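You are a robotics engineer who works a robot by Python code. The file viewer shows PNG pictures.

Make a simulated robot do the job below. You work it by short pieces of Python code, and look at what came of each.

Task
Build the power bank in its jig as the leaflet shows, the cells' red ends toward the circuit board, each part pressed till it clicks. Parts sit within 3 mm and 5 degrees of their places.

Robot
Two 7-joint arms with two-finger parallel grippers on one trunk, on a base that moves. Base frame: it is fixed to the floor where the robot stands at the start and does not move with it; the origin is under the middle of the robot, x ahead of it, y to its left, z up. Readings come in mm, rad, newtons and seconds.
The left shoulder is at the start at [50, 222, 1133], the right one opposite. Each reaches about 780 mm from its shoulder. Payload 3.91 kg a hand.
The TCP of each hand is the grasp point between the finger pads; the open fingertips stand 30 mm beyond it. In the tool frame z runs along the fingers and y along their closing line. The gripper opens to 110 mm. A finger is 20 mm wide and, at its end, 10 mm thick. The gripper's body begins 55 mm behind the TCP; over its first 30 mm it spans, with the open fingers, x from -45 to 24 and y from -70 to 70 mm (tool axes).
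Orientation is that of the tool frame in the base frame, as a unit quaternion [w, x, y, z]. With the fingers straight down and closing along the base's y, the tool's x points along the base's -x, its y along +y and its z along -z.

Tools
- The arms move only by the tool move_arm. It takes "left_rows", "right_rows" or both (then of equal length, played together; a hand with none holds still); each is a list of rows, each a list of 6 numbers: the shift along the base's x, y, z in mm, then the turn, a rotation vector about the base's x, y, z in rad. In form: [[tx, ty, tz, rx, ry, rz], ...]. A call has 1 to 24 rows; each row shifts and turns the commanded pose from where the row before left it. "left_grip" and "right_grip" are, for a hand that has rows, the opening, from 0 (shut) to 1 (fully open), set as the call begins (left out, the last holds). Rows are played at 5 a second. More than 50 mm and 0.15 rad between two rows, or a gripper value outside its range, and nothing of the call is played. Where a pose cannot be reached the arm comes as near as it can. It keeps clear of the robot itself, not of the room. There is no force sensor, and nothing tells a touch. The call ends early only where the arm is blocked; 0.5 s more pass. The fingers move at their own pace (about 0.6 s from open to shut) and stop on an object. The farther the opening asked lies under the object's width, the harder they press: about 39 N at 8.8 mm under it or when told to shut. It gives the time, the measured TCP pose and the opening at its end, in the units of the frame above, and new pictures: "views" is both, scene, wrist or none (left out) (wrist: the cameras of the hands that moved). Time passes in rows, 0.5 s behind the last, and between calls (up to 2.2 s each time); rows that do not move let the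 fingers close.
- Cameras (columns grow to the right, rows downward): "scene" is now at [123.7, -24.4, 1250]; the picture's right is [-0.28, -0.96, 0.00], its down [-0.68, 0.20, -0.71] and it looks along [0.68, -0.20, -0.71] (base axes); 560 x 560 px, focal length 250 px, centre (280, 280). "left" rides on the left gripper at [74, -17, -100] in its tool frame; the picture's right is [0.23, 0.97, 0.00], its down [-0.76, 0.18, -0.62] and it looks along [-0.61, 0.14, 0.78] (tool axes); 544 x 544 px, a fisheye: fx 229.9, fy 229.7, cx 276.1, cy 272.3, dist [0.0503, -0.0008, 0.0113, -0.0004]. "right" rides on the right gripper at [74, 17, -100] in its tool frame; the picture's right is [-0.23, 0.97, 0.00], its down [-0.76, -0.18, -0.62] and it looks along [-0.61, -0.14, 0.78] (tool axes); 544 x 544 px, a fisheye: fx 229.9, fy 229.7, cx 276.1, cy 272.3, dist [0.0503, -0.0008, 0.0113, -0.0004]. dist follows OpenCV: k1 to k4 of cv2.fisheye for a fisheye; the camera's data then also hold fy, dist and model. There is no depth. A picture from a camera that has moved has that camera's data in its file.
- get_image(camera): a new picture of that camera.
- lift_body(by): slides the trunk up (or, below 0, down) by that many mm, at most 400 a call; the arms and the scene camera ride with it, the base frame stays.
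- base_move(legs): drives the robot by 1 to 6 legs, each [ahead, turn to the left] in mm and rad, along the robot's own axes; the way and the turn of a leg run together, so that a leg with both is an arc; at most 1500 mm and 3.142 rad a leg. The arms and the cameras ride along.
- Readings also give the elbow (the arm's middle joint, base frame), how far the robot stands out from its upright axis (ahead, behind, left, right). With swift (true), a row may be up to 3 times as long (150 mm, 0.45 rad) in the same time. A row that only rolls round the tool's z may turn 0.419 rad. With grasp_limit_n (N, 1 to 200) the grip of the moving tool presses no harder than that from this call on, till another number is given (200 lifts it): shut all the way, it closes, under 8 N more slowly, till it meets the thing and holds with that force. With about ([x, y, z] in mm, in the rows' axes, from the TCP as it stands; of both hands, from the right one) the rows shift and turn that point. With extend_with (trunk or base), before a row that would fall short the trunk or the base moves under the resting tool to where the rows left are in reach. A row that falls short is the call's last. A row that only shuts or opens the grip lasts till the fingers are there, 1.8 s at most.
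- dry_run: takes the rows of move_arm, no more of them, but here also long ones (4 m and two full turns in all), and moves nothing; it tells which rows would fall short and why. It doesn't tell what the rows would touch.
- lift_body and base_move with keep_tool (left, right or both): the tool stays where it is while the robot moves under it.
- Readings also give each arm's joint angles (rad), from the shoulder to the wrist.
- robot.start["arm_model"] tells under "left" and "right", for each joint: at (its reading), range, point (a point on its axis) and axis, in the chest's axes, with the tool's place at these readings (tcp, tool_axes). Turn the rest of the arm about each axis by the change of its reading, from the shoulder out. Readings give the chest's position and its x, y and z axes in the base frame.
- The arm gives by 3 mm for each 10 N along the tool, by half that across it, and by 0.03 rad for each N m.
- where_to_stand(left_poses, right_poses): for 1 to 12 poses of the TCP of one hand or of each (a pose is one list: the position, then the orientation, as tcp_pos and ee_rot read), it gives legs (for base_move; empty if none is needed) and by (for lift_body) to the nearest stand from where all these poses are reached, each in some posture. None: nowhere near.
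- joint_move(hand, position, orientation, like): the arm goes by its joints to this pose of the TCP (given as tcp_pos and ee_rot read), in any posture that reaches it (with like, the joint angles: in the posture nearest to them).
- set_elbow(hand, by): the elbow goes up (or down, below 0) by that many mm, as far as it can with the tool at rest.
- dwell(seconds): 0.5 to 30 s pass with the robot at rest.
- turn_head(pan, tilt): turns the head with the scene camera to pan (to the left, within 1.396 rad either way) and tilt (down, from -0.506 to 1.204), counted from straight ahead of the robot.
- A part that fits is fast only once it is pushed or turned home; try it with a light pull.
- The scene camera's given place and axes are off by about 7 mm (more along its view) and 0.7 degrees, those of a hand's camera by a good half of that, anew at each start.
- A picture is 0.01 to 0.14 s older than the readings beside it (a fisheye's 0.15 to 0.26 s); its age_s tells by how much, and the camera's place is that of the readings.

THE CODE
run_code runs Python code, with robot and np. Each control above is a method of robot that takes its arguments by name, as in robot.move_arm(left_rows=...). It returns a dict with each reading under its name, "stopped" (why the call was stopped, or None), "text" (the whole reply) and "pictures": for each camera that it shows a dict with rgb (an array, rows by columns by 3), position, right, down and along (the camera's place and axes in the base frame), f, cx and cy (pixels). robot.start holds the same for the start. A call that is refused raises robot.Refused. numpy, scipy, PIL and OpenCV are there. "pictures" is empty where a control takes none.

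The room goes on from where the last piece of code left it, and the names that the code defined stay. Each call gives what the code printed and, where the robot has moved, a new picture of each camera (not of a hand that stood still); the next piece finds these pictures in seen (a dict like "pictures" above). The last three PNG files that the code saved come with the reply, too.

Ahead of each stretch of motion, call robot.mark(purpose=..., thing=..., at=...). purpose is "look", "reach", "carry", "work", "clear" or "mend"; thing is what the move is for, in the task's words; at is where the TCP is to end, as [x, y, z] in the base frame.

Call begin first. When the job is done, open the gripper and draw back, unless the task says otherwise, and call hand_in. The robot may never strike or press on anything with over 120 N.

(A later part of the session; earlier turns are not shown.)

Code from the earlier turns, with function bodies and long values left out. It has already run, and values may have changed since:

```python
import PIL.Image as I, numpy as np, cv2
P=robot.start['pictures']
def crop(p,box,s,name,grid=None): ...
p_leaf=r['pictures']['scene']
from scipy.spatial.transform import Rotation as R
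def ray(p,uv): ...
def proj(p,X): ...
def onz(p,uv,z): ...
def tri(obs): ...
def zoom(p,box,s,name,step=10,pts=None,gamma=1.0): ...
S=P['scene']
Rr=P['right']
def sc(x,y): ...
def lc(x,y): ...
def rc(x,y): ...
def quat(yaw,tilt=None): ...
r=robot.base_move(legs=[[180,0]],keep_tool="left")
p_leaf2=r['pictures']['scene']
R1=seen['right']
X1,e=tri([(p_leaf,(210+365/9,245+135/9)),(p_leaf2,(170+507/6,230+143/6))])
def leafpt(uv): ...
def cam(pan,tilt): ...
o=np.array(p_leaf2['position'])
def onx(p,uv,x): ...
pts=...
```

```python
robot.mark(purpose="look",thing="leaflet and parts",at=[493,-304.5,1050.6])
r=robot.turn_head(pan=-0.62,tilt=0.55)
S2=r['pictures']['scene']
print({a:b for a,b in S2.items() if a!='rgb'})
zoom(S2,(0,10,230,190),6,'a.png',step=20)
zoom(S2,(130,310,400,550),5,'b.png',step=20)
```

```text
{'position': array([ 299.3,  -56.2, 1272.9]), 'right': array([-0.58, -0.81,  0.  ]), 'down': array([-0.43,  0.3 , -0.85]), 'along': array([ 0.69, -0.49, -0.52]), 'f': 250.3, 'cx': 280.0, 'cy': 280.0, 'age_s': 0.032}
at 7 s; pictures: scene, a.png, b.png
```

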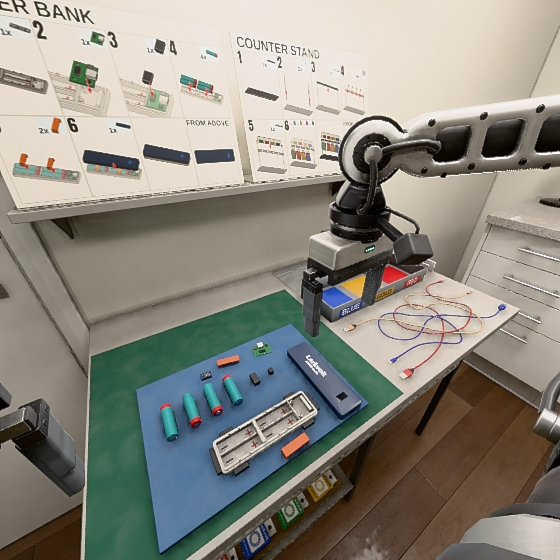

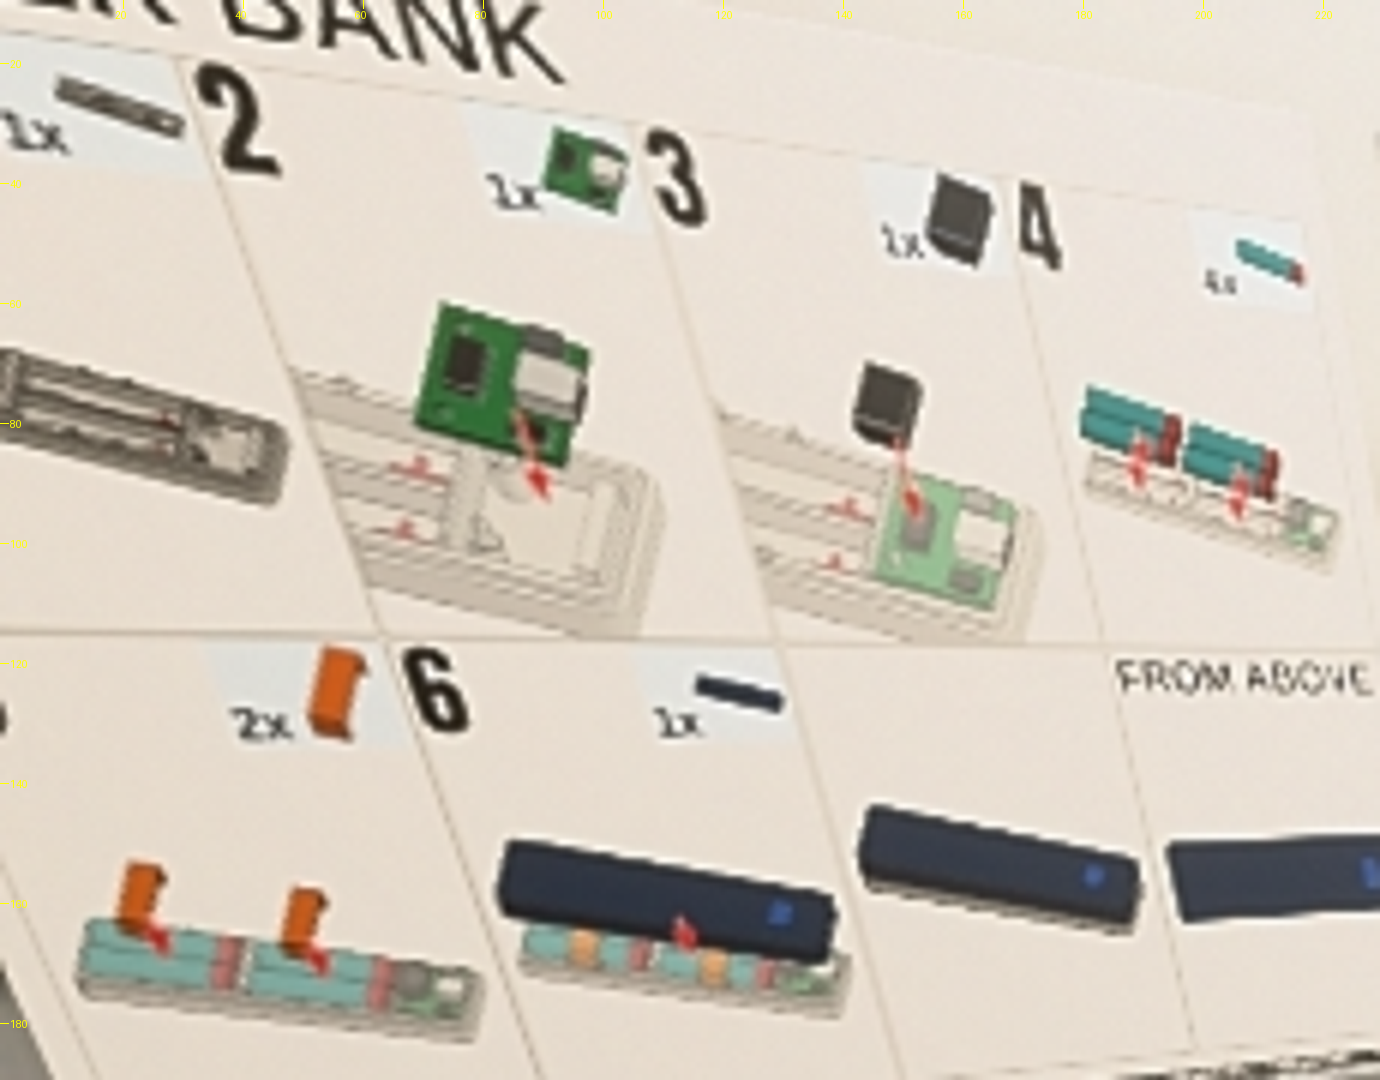

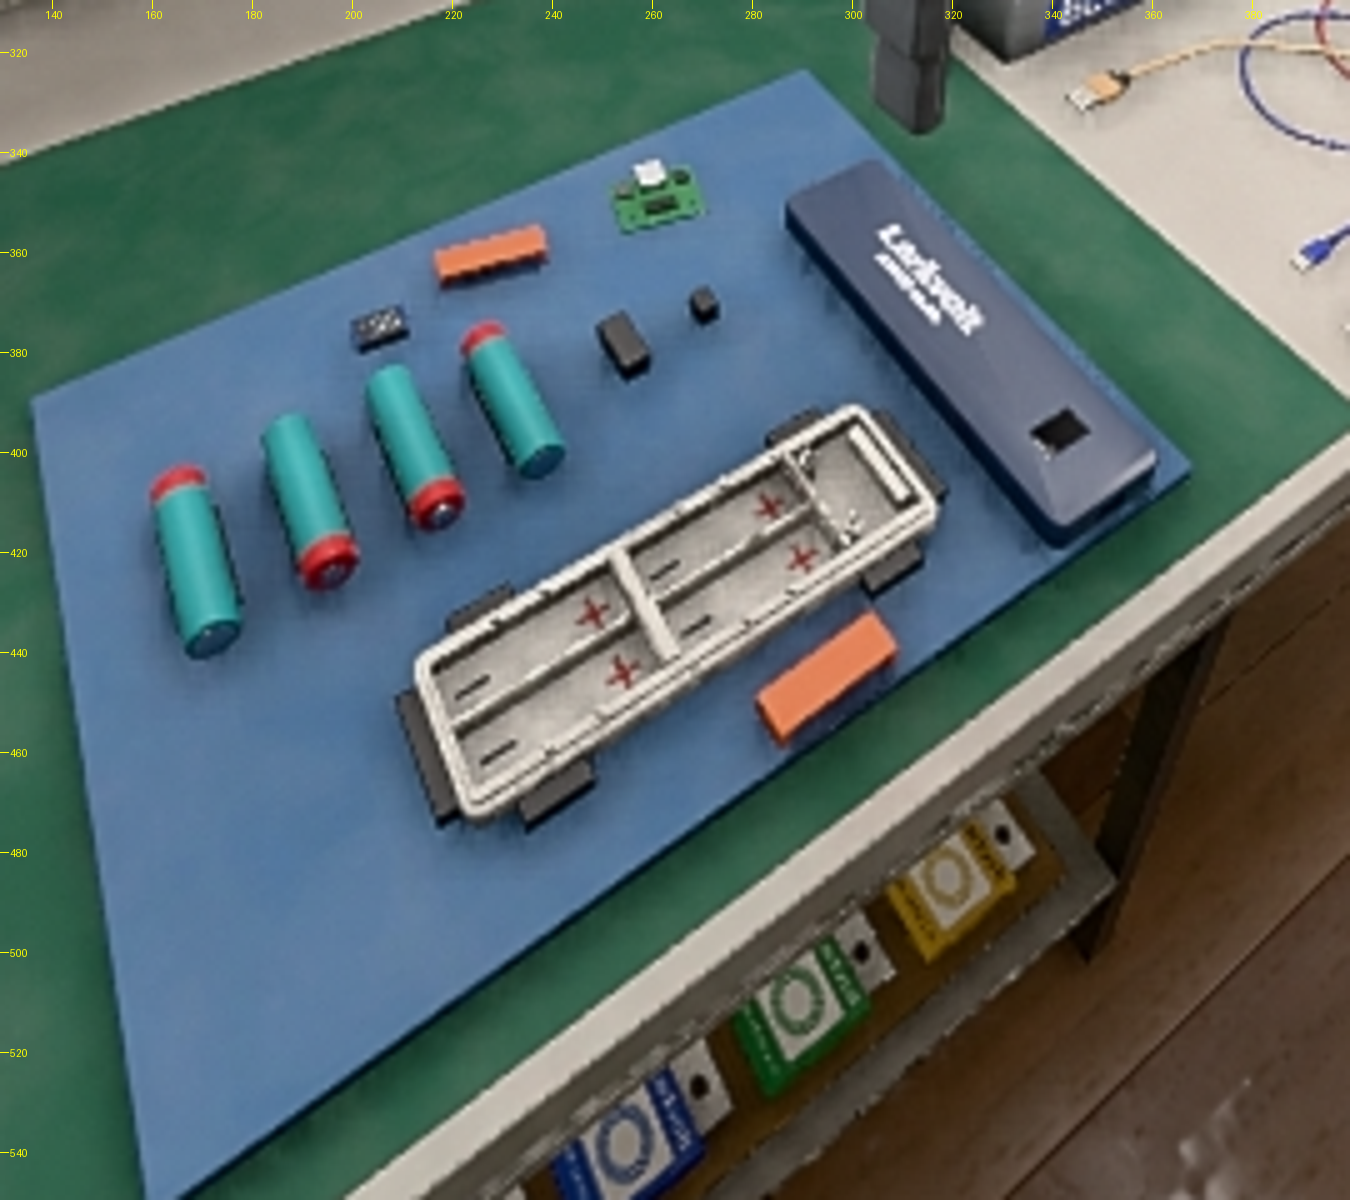

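```python
def avg(camn,n=6):
    ps=[robot.get_image(camera=camn)['pictures'][camn] for _ in range(n)]
    p=dict(ps[-1]); p['rgb']=np.mean([np.array(q['rgb'],float) for q in ps],0); return p
S2=avg('scene',10); R1=avg('right',8); L1=avg('left',8)
zoom(S2,(50,20,180,120),10,'a.png',step=20,gamma=0.8)
zoom(S2,(190,330,290,395),12,'b.png',gamma=0.7)
print({a:b for a,b in S2.items() if a!='rgb'})
```

```text
{'position': array([ 299.3,  -56.2, 1272.9]), 'right': array([-0.58, -0.81,  0.  ]), 'down': array([-0.43,  0.3 , -0.85]), 'along': array([ 0.69, -0.49, -0.52]), 'f': 250.3, 'cx': 280.0, 'cy': 280.0, 'age_s': 0.032}
at 7 s; pictures: a.png, b.png
```

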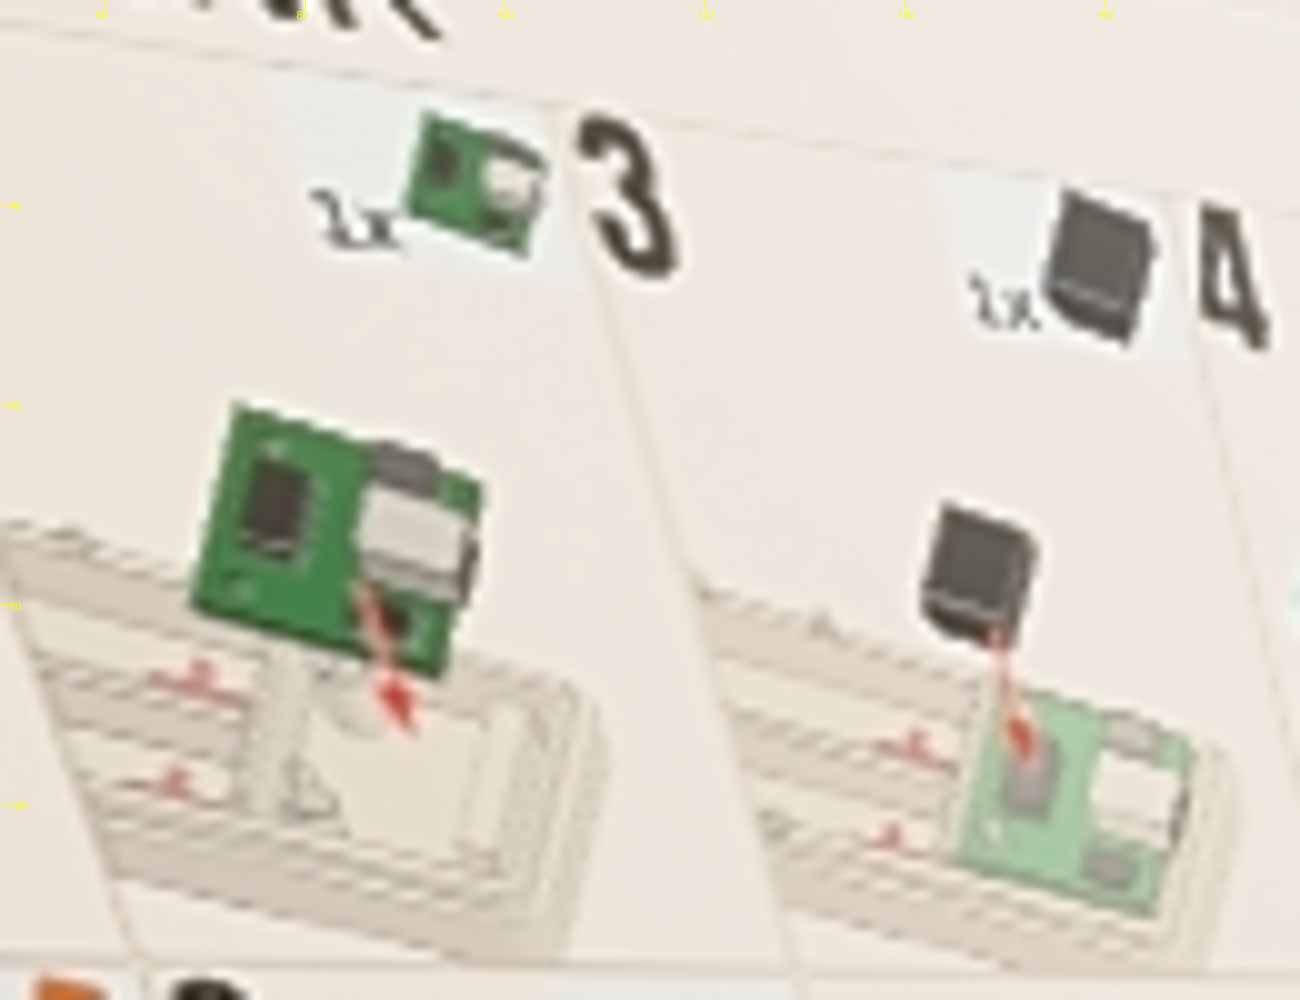

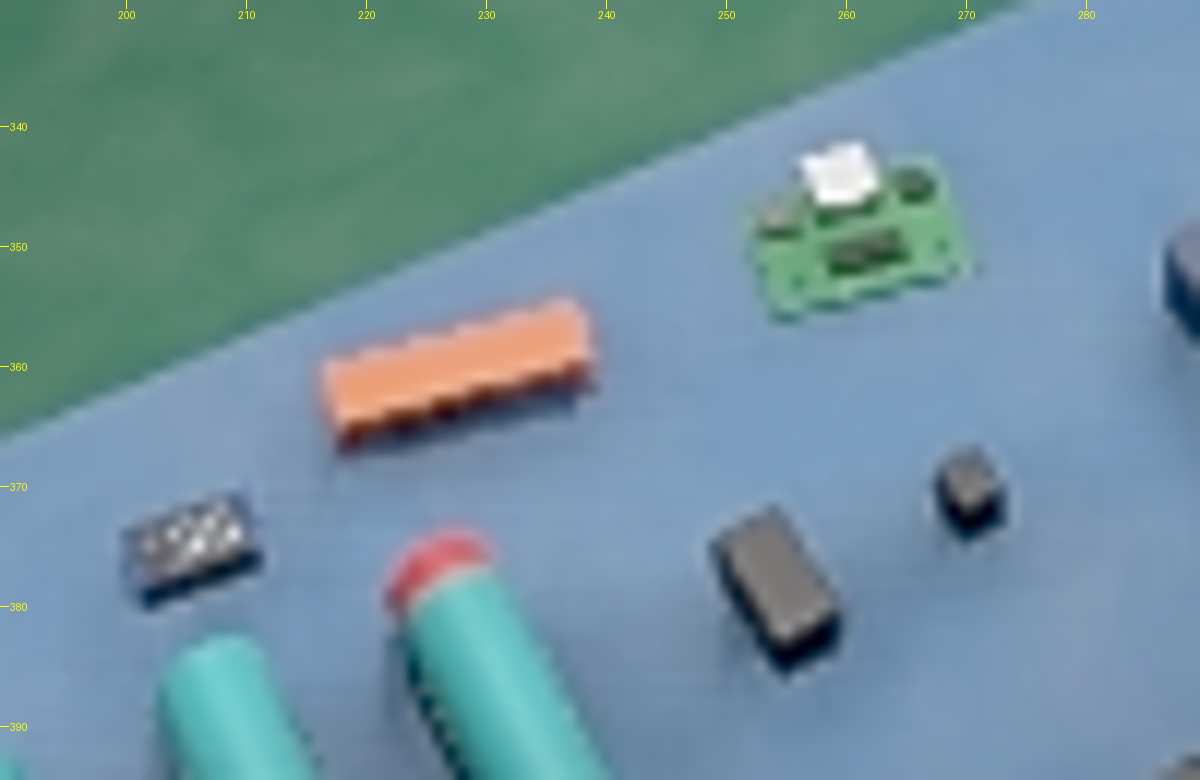

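```python
r=robot.get_image(camera='right'); print(r.keys()); print(r['text'])
def qR(q): return R.from_quat([q[1],q[2],q[3],q[0]]).as_matrix()
T0=np.array([493.1,-304.5,1050.6]); Q0=qR([0,0.001,1,0])
M=np.array([R1['right'],R1['down'],R1['along']])
print(Q0.T@(np.array(R1['position'])-T0)); print((M@Q0).round(4).tolist())
pts=[T0+Q0@np.array([x,y,z]) for x in(-10,10) for y in(-65,-55,55,65) for z in (30,0,-20)]
uv=proj(R1,pts)
zoom(R1,(125,235,215,345),9,'a.png',pts=uv,gamma=0.6)
zoom(R1,(340,200,450,310),9,'b.png',pts=uv,gamma=0.6)
```

```text
dict_keys(['stopped', 'text', 'taken', 'pictures'])
taken
[  73.53   15.35 -101.1 ]
[[-0.226, 0.9742, -0.0012], [-0.7614, -0.1774, -0.6236], [-0.6078, -0.1399, 0.7818]]
at 7 s; pictures: a.png, b.png
```

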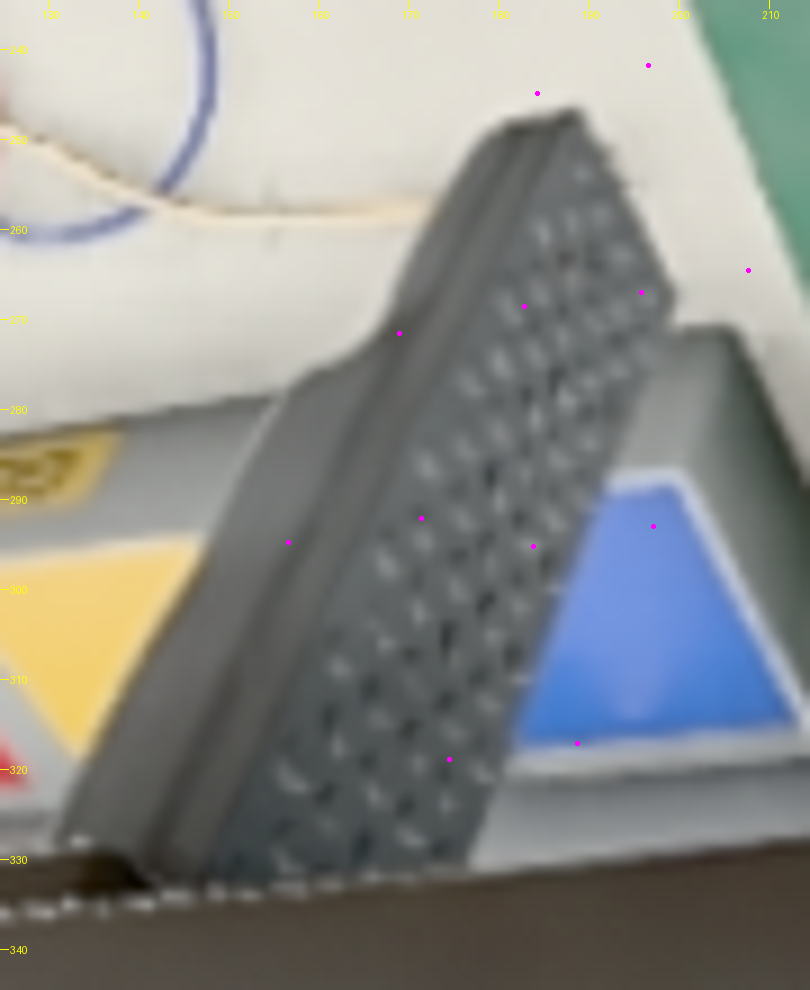

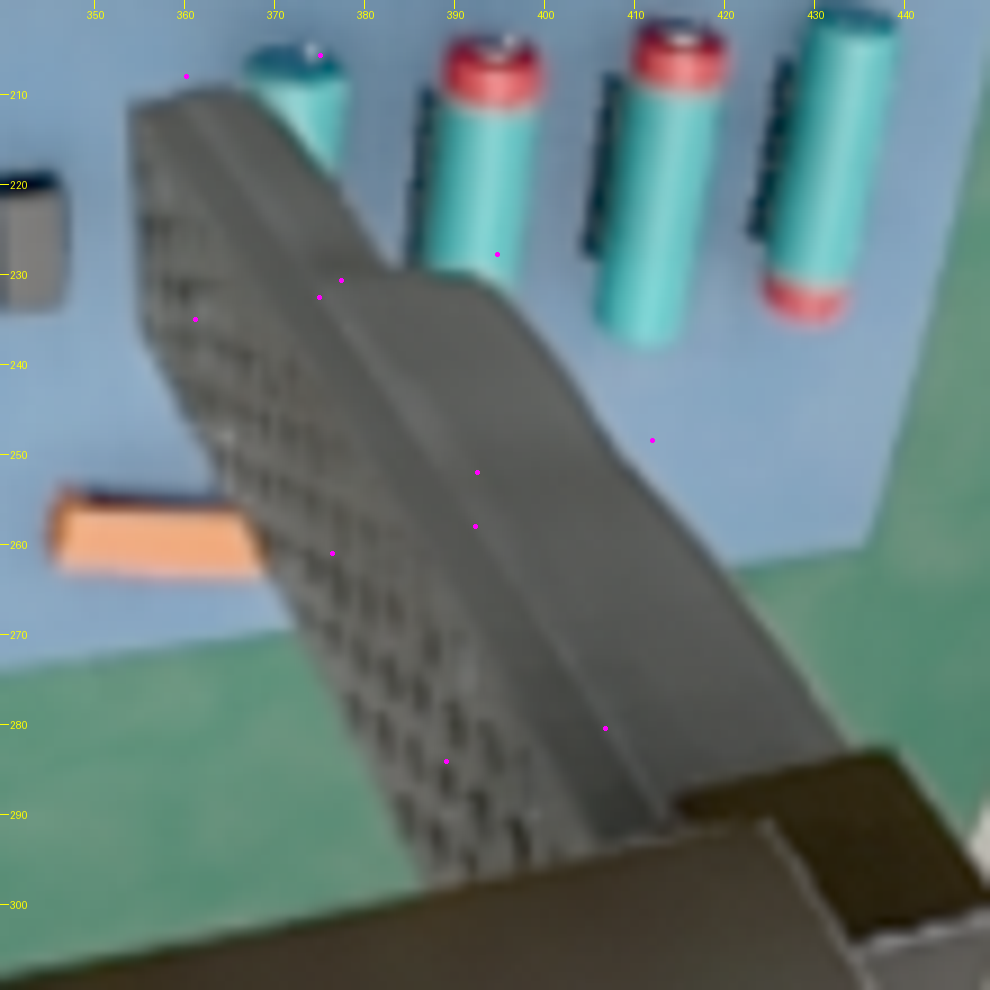

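```python
import pickle
cmd={'p':np.array([493.1,-304.5,1050.6]),'yaw':0.0,'grip':1.0}
LOG={}
last={}
def yaw_of(q):
    Q=qR(q); return np.arctan2(-Q[0,1],Q[1,1])
def plan(wps,vmax=32,wmax=0.14,nmin=1,ease=True):
    # wps: list of [x,y,z,yaw]; polyline, corners rounded, eased
    A=np.array([list(cmd['p'])+[cmd['yaw']]]+[list(w) for w in wps],float)
    seg=np.diff(A,axis=0)
    c=np.maximum(np.linalg.norm(seg[:,:3],axis=1)/vmax,np.abs(seg[:,3])/wmax)+1e-9
    s=np.r_[0,np.cumsum(c)]
    n=max(nmin,int(np.ceil(s[-1]+(1.0 if ease and s[-1]>1.5 else 0))))
    w=np.ones(n)
    if ease and n>=3: w[0]=w[-1]=0.5
    t=np.r_[0,np.cumsum(w)]/w.sum()*s[-1]
    Pp=np.stack([np.interp(t,s,A[:,k]) for k in range(4)],1)
    d=np.diff(Pp,axis=0)
    return [[float(a),float(b),float(c_),0.0,0.0,float(e)] for a,b,c_,e in d],A[-1]
def play(rows,grip=None,**kw):
    global last
    for i in range(0,len(rows),24):
        a=dict(right_rows=rows[i:i+24]); a.update(kw)
        if grip is not None: a['right_grip']=float(grip); cmd['grip']=grip
        r=robot.move_arm(**a); last=r
        d=np.sum(rows[i:i+24],0); cmd['p']=cmd['p']+d[:3]; cmd['yaw']+=d[5]
        if r['stopped']: print('STOPPED',r['stopped'],r['text']); break
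    p=np.array(r['right_tcp_pos']); Q=qR(r['right_ee_rot'])
    print('t',r['time_s'],'cmd',cmd['p'],round(np.degrees(cmd['yaw']),2),'meas',p,'d',p-cmd['p'],'yaw',round(np.degrees(yaw_of(r['right_ee_rot'])),2),'zaxis',Q[:2,2].round(4).tolist(),'w',r['right_grip_width'],'q',r['right_joint angles'])
    return r
def go(wps,grip=None,vmax=32,wmax=0.14,nmin=1,**kw):
    rows,_=plan(wps,vmax,wmax,nmin); return play(rows,grip,**kw)
def snap(name,n=6):
    p=avg('right',n); p['tcp']=np.array(last['right_tcp_pos']); p['q']=last['right_ee_rot']; p['w']=last['right_grip_width']
    p['cmd']=cmd['p'].copy(); p['cyaw']=cmd['yaw']; p['joints']=last['right_joint angles']; p['chest']=last['chest position']; p['chestax']=last['chest axes']
    LOG[name]=p
    Q=qR(p['q']); print(name,'cam in tool',Q.T@(np.array(p['position'])-p['tcp']))
    return p
R1.update(tcp=T0,q=[0,0.001,1,0],w=109.9,cmd=T0.copy(),cyaw=0.0); LOG['v1']=R1
robot.mark(purpose="reach",thing="circuit board",at=[685,-270,850])
go([[555,-245,900,0]])
v2=snap('v2')
zoom(v2,(170,60,500,330),4,'a.png',step=20)
```

```text
t 8.8 cmd [ 555. -245.  900.] 0.0 meas [ 554.1 -245.4  900.1] d [-0.9 -0.4  0.1] yaw -0.11 zaxis [0.0, 0.0] w 109.9 q [-0.845, 2.386, 0.485, 2.094, -1.318, 0.89, -2.18]
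v2 cam in tool [  71.83   16.76 -102.8 ]
at 9 s; pictures: scene, right, a.png
```

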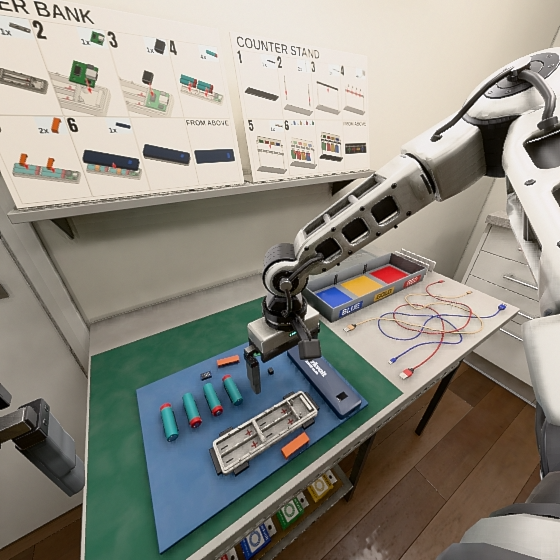

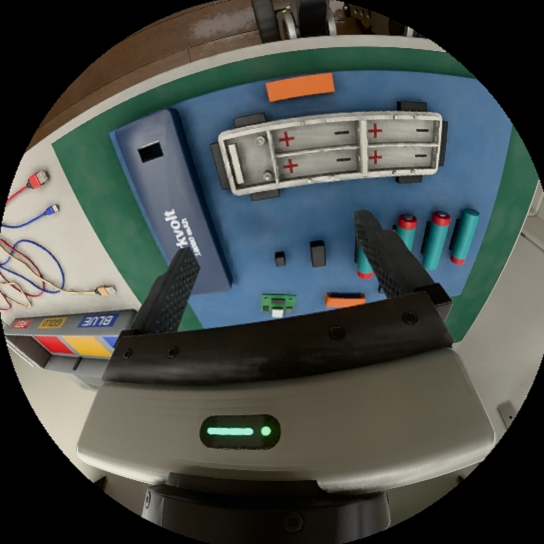

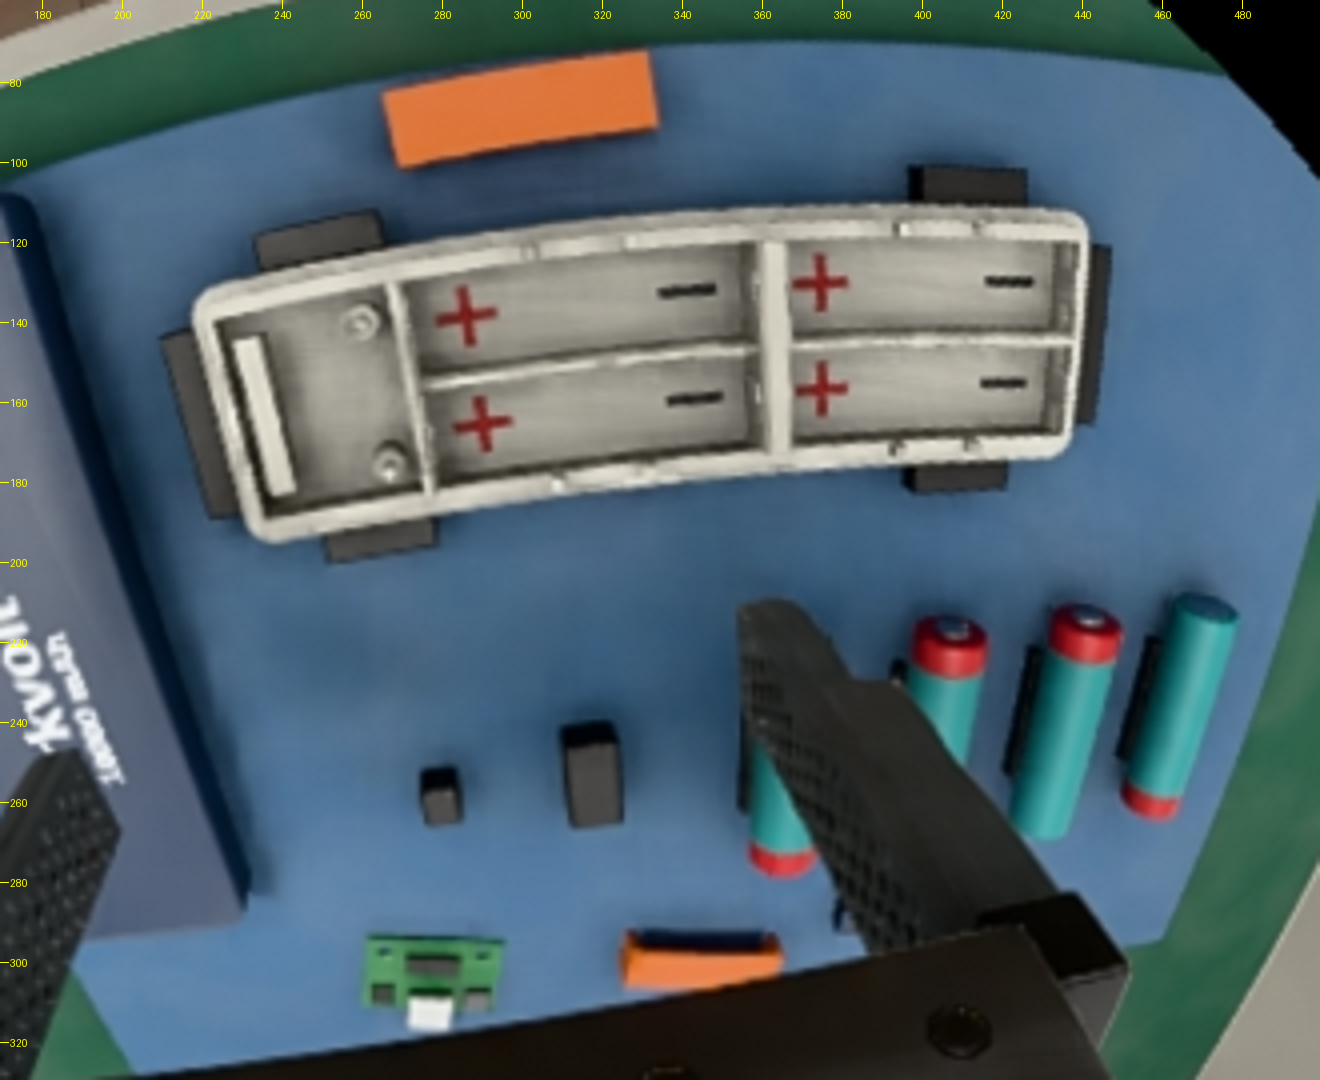

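```python
zoom(v2,(205,100,345,205),9,'a.png')
zoom(v2,(325,95,455,190),9,'b.png')
zoom(R1,(285,125,425,200),9,'c.png')
print(last['text'])
print({a:b for a,b in v2.items() if a!='rgb'})
```

```text
time_s: 8.8
left_tcp_pos: [469.6, 80.0, 1057.2]
left_ee_rot: [0.001, -0.001, 1.0, -0.001]
left_grip_width: 109.9
left_joint angles: [1.862, 0.569, -1.421, 2.206, -1.19, 1.665, -1.468]
left_elbow: [481.0, 364.6, 1209.8]
right_tcp_pos: [554.1, -245.4, 900.1]
right_ee_rot: [0.0, 0.001, 1.0, 0.0]
right_grip_width: 109.9
right_joint angles: [-0.845, 2.386, 0.485, 2.094, -1.318, 0.89, -2.18]
right_elbow: [408.1, -421.8, 1272.3]
right joints allow a turn about the tool's z of: [5.236, -0.873]
trunk travel left (down, up): [-376.0, 106.0]
robot x, y, heading: [180.3, 4.2, 0.001]
stands out: [423.0, 293.0, 427.0, 493.0]
chest position: [180.4, -0.6, 1134.2]
chest axes: [[1.0, 0.0, 0.0001], [0.0, 1.0, 0.0], [-0.0001, 0.0, 1.0]]
head pan, tilt: [-0.62, 0.552]
{'position': array([ 482.3, -228.5, 1002.9]), 'right': array([ 0.23,  0.97, -0.  ]), 'down': array([ 0.76, -0.18,  0.62]), 'along': array([ 0.61, -0.14, -0.78]), 'f': 229.9, 'cx': 276.1, 'cy': 272.3, 'fy': 229.7, 'dist': array([ 0.05, -0.  ,  0.01, -0.  ]), 'model': 'fisheye', 'age_s': 0.202, 'tcp': array([ 554.1, -245.4,  900.1]), 'q': [0.0, 0.001, 1.0, 0.0], 'w': 109.9, 'cmd': array([ 555., -245.,  900.]), 'cyaw': np.float64(0.0), 'joints': [-0.845, 2.386, 0.485, 2.094, -1.318, 0.89, -2.18], 'chest': [180.4, -0.6, 1134.2], 'chestax': [[1.0, 0.0, 0.0001], [0.0, 1.0, 0.0], [-0.0001, 0.0, 1.0]]}
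at 9 s; pictures: a.png, b.png, c.png
```

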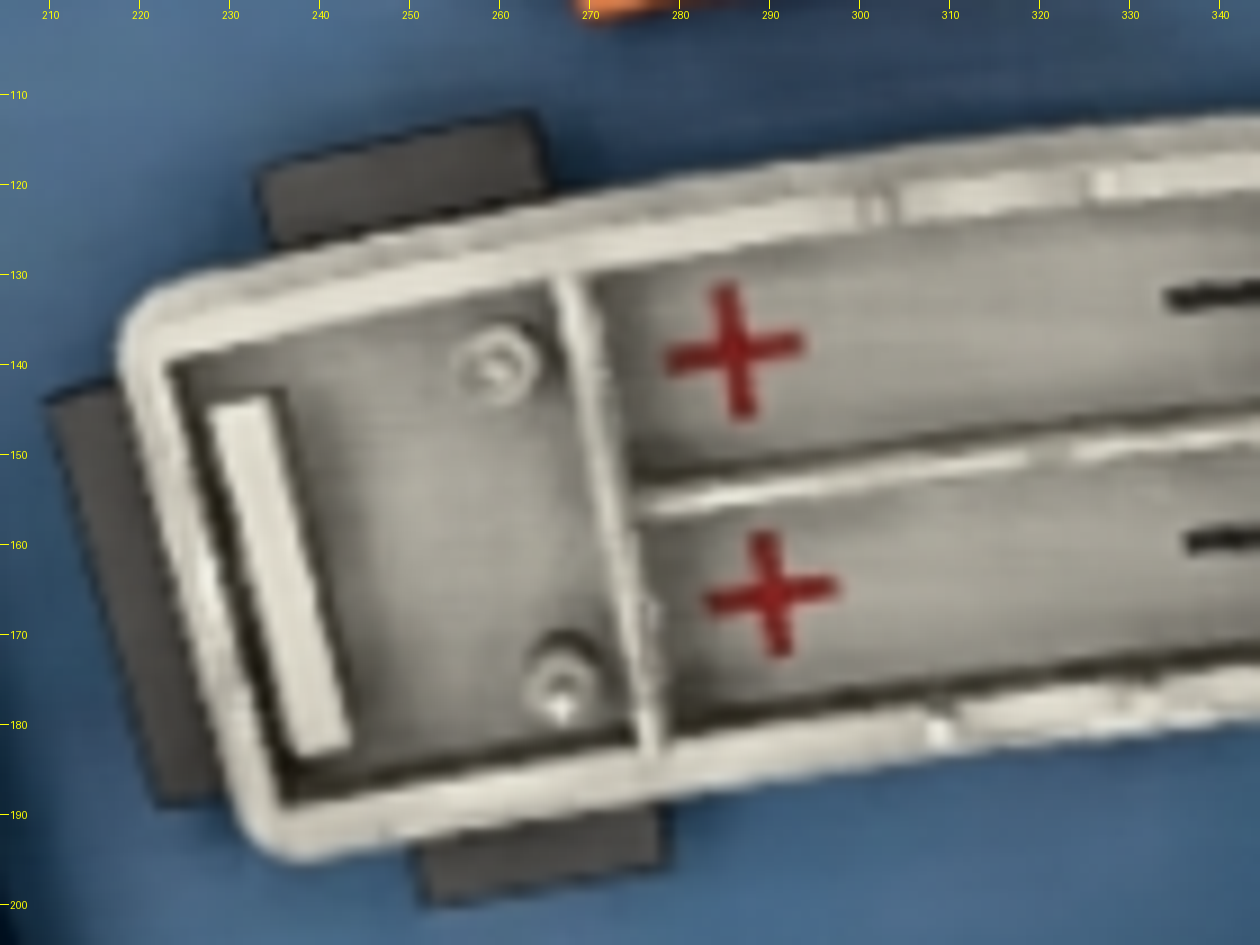

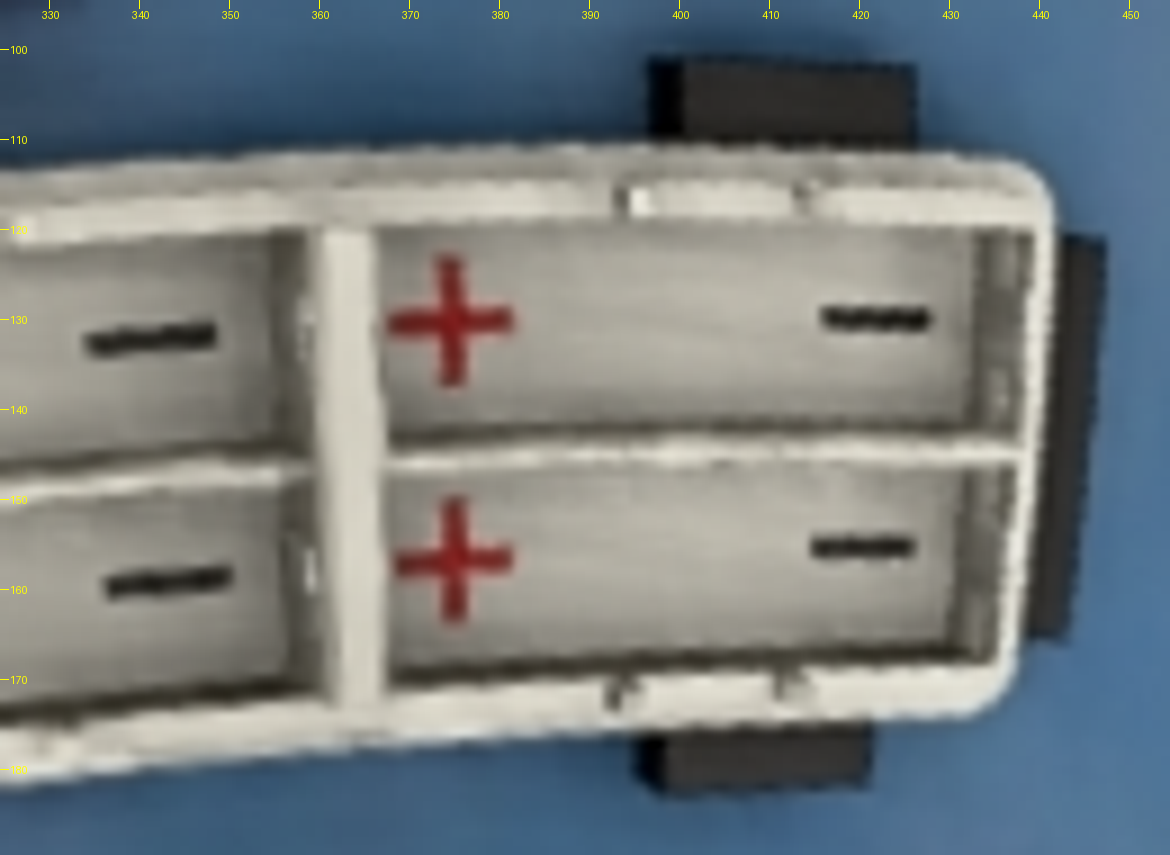

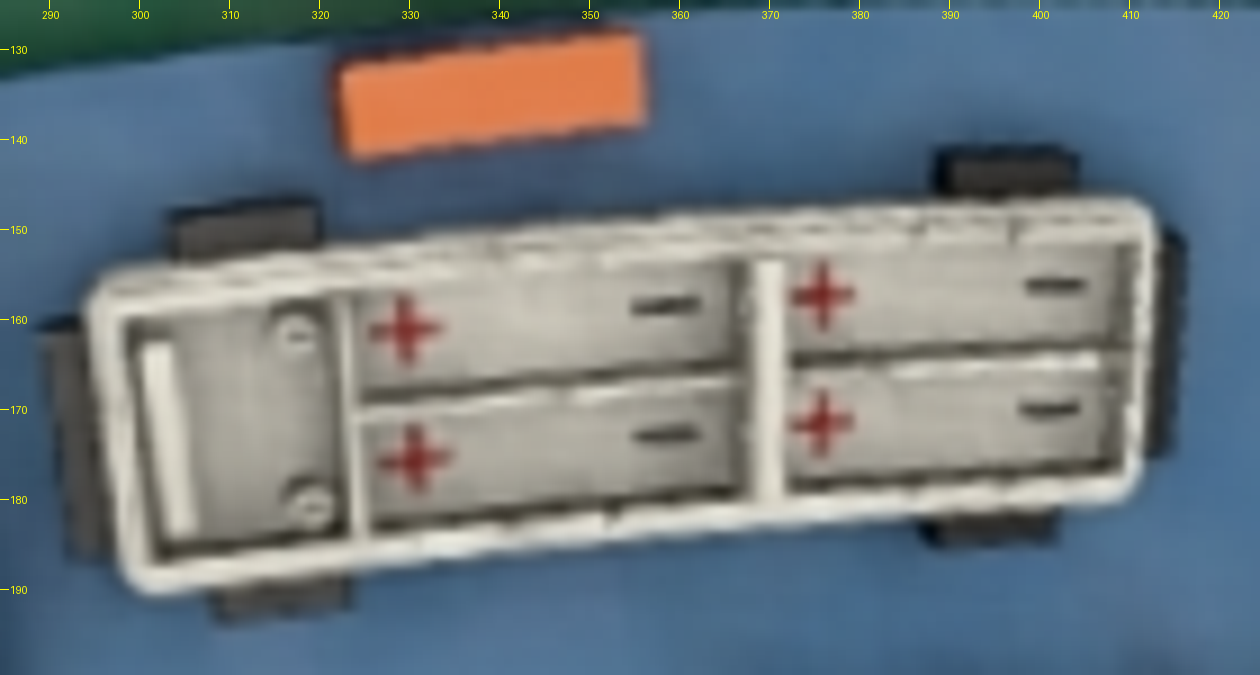

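```python
np.set_printoptions(precision=4)
L2=avg('left',1); S3=avg('scene',1)
for p in (L1,L2,S2,S3,P['right'],R1,v2): print(p['position'],p['right'],p['down'],p['along'])
np.set_printoptions(precision=2)
def Z(box,s): return lambda x,y:(box[0]+x/s-.5,box[1]+y/s-.5)
a=Z((205,100),9);b=Z((325,95),9);c=Z((285,125),9)
obs={}
def add(view,d):
    for k,v in d.items(): obs.setdefault(k,{})[view]=np.array(v,float)
add('v2',dict(pA=a(735,351),pB=a(771,595),pC=b(452,322),pD=b(455,560),mA=b(151,339),mB=b(168,583),mC=b(876,319),mD=b(863,547),pegA=a(497,370),pegB=a(562,706),
 l1=a(208,407),l2=a(270,396),l3=a(351,746),l4=a(296,759)))
add('v1',dict(pA=c(405,329),pB=c(416,459),pC=c(823,295),pD=c(822,423),mA=c(666,306),mB=c(665,435),mC=c(1056,286),mD=c(1049,410),pegA=c(296,336),pegB=c(311,508),
 l1=c(141,343),l2=c(172,340),l3=c(199,533),l4=c(169,538)))
for k,o in obs.items(): print(k,tri([(LOG[v],uv) for v,uv in o.items()]))
```

```text
[ 394.8   62.4 1156.8] [-0.2282  0.9736 -0.0005] [0.7602 0.1784 0.6247] [ 0.6084  0.1421 -0.7808]
[ 394.7   62.4 1156.9] [-0.228   0.9737 -0.0005] [0.7599 0.1782 0.6251] [ 0.6087  0.1422 -0.7805]
[ 299.3  -56.2 1272.9] [-0.5811 -0.8138  0.    ] [-0.4263  0.3044 -0.8519] [ 0.6933 -0.495  -0.5238]
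[ 299.2  -56.2 1272.9] [-0.5812 -0.8138  0.    ] [-0.4263  0.3045 -0.8518] [ 0.6932 -0.4951 -0.5238]
[ 239.2 -288.4 1152.3] [ 0.2287  0.9735 -0.0007] [ 0.7617 -0.1785  0.6229] [ 0.6062 -0.143  -0.7824]
[ 419.6 -289.  1151.7] [0.2279 0.9737 0.0012] [ 0.761  -0.1789  0.6236] [ 0.6075 -0.1411 -0.7818]
[ 482.3 -228.5 1002.9] [ 0.2259  0.9742 -0.0022] [ 0.7623 -0.1755  0.6229] [ 0.6065 -0.1424 -0.7822]
pA (array([ 504.02, -225.23,  796.58]), [array([ 0.1, -0.2]), array([-0. ,  0.1])])
pB (array([ 527.63, -226.68,  797.03]), [array([ 0.2, -0.7]), array([-0.1,  0.4])])
pC (array([ 508.95, -148.41,  795.02]), [array([-1.2,  0.1]), array([0.7, 0. ])])
pD (array([ 535.68, -145.78,  784.38]), [array([-1.1,  0.1]), array([ 0.6, -0. ])])
mA (array([ 507.63, -177.49,  792.6 ]), [array([-0.3,  0.3]), array([ 0.2, -0.1])])
mB (array([ 536.33, -174.66,  775.46]), [array([-0.1,  0.2]), array([ 0.1, -0.1])])
mC (array([ 508.54, -111.33,  811.61]), [array([-1.3, -1. ]), array([0.7, 0.6])])
mD (array([ 528.73, -116.52,  818.35]), [array([-1.1, -1.3]), array([0.6, 0.7])])
pegA (array([ 499.07, -245.81,  810.62]), [array([ 0.3, -0.7]), array([-0.1,  0.4])])
pegB (array([ 530.08, -247.82,  809.48]), [array([ 0.1, -1.8]), array([-0.1,  1. ])])
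l1 (array([ 495.1 , -270.89,  812.83]), [array([ 0.2, -0.9]), array([-0.1,  0.5])])
l2 (array([ 495.95, -265.75,  810.82]), [array([ 0.2, -0.8]), array([-0.1,  0.4])])
l3 (array([ 528.46, -267.35,  814.47]), [array([ 0., -1.]), array([-0. ,  0.6])])
l4 (array([ 528.06, -272.45,  815.42]), [array([-0., -1.]), array([0. , 0.6])])
at 9 s; pictures: none, as the robot has not moved
```

```python
go([[640,-268,880,0]],grip=0.6)
v3=snap('v3')
zoom(v3,(200,10,450,130),5.5,'a.png',step=20)
zoom(v3,(220,150,440,300),6,'b.png',step=20)
```

```text
t 10.0 cmd [ 640. -268.  880.] 0.0 meas [ 640.  -268.6  880. ] d [ 0.  -0.6  0. ] yaw -0.11 zaxis [0.0, 0.0] w 65.3 q [-1.054, 2.457, 0.583, 1.702, -1.176, 0.929, -2.459]
v3 cam in tool [  73.73   17.25 -101.3 ]
at 10 s; pictures: scene, right, a.png, b.png
```

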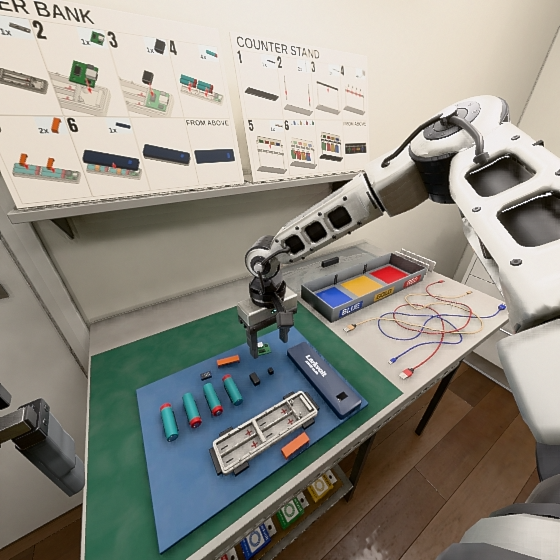

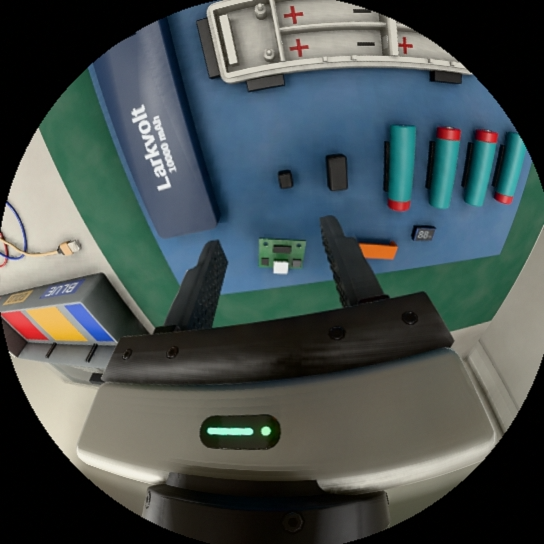

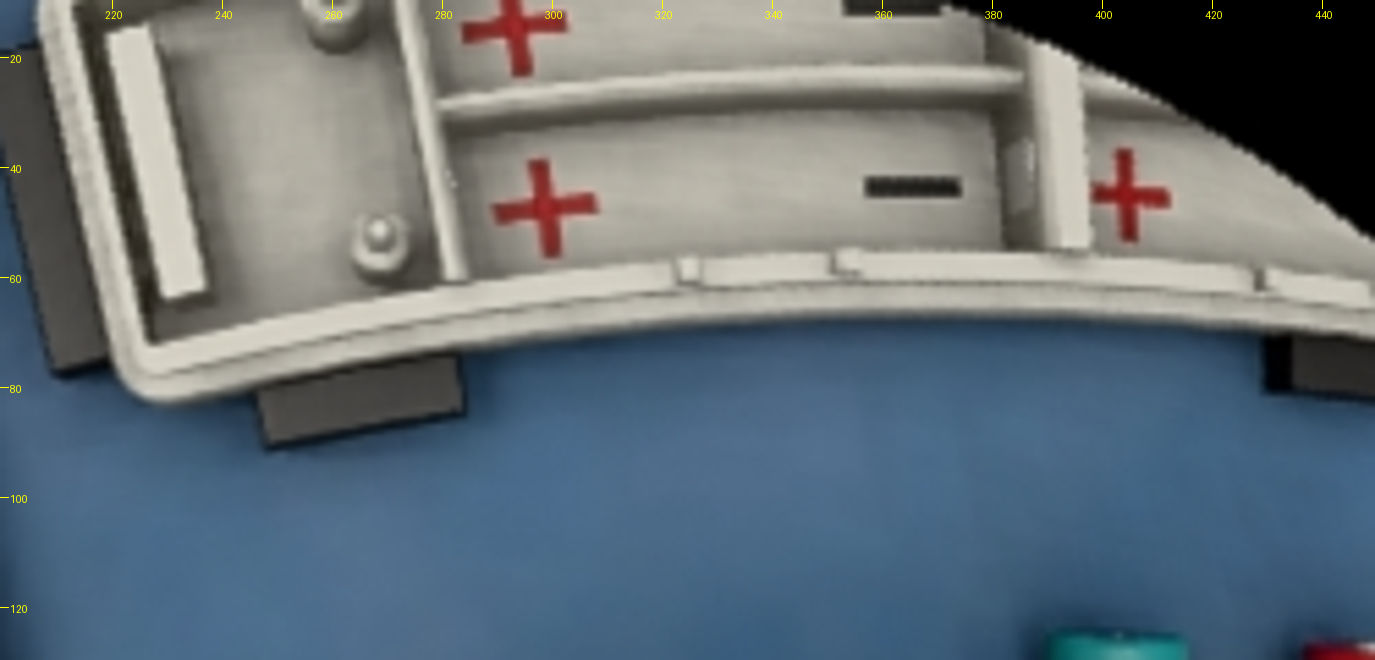

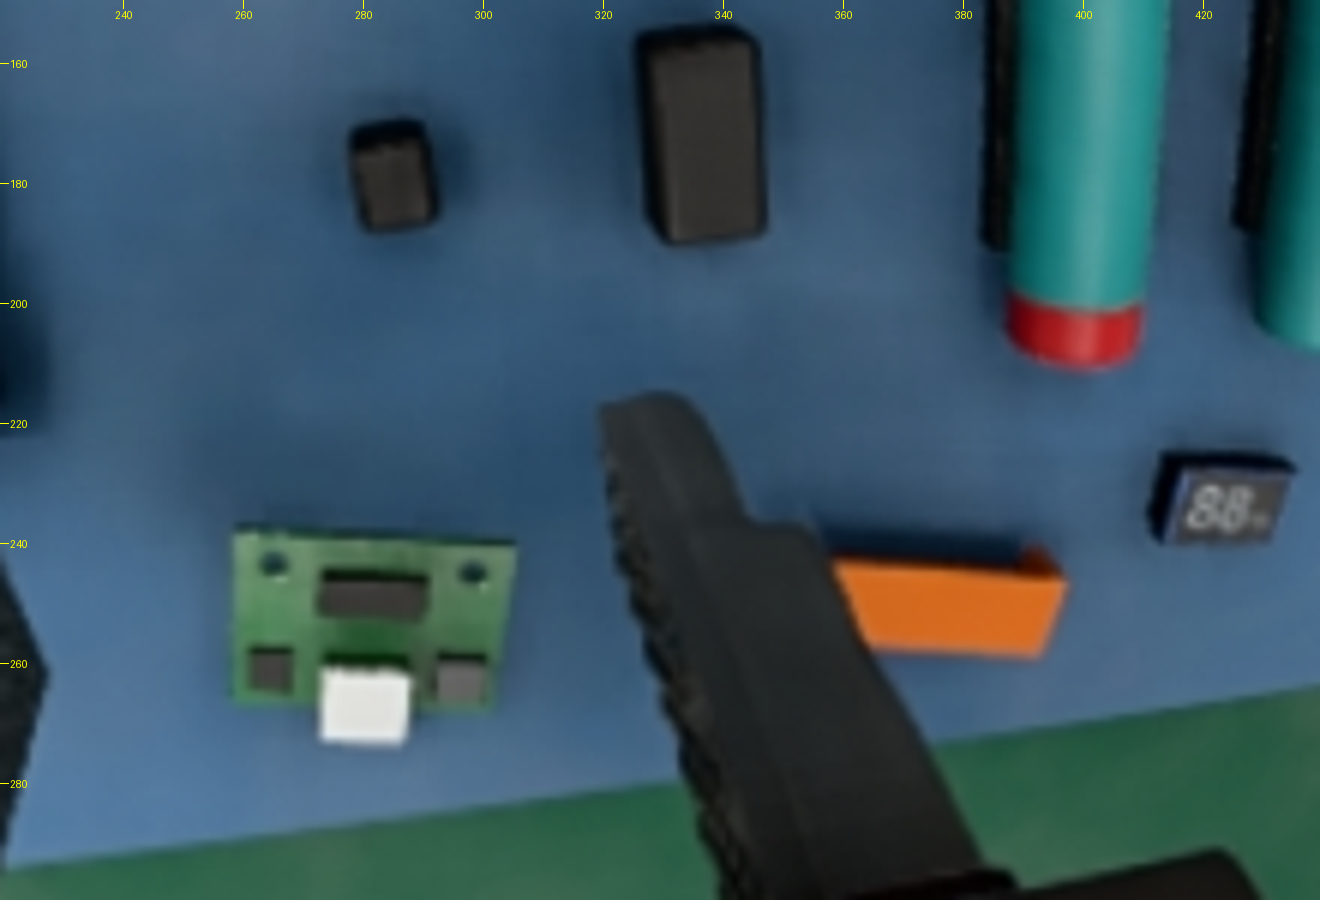

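```python
zoom(v3,(250,228,315,280),18,'a.png',step=5)
zoom(v2,(252,285,302,322),22,'b.png',step=5)
zoom(v3,(205,0,315,95),11,'c.png')
```

```text
at 10 s; pictures: a.png, b.png, c.png
```

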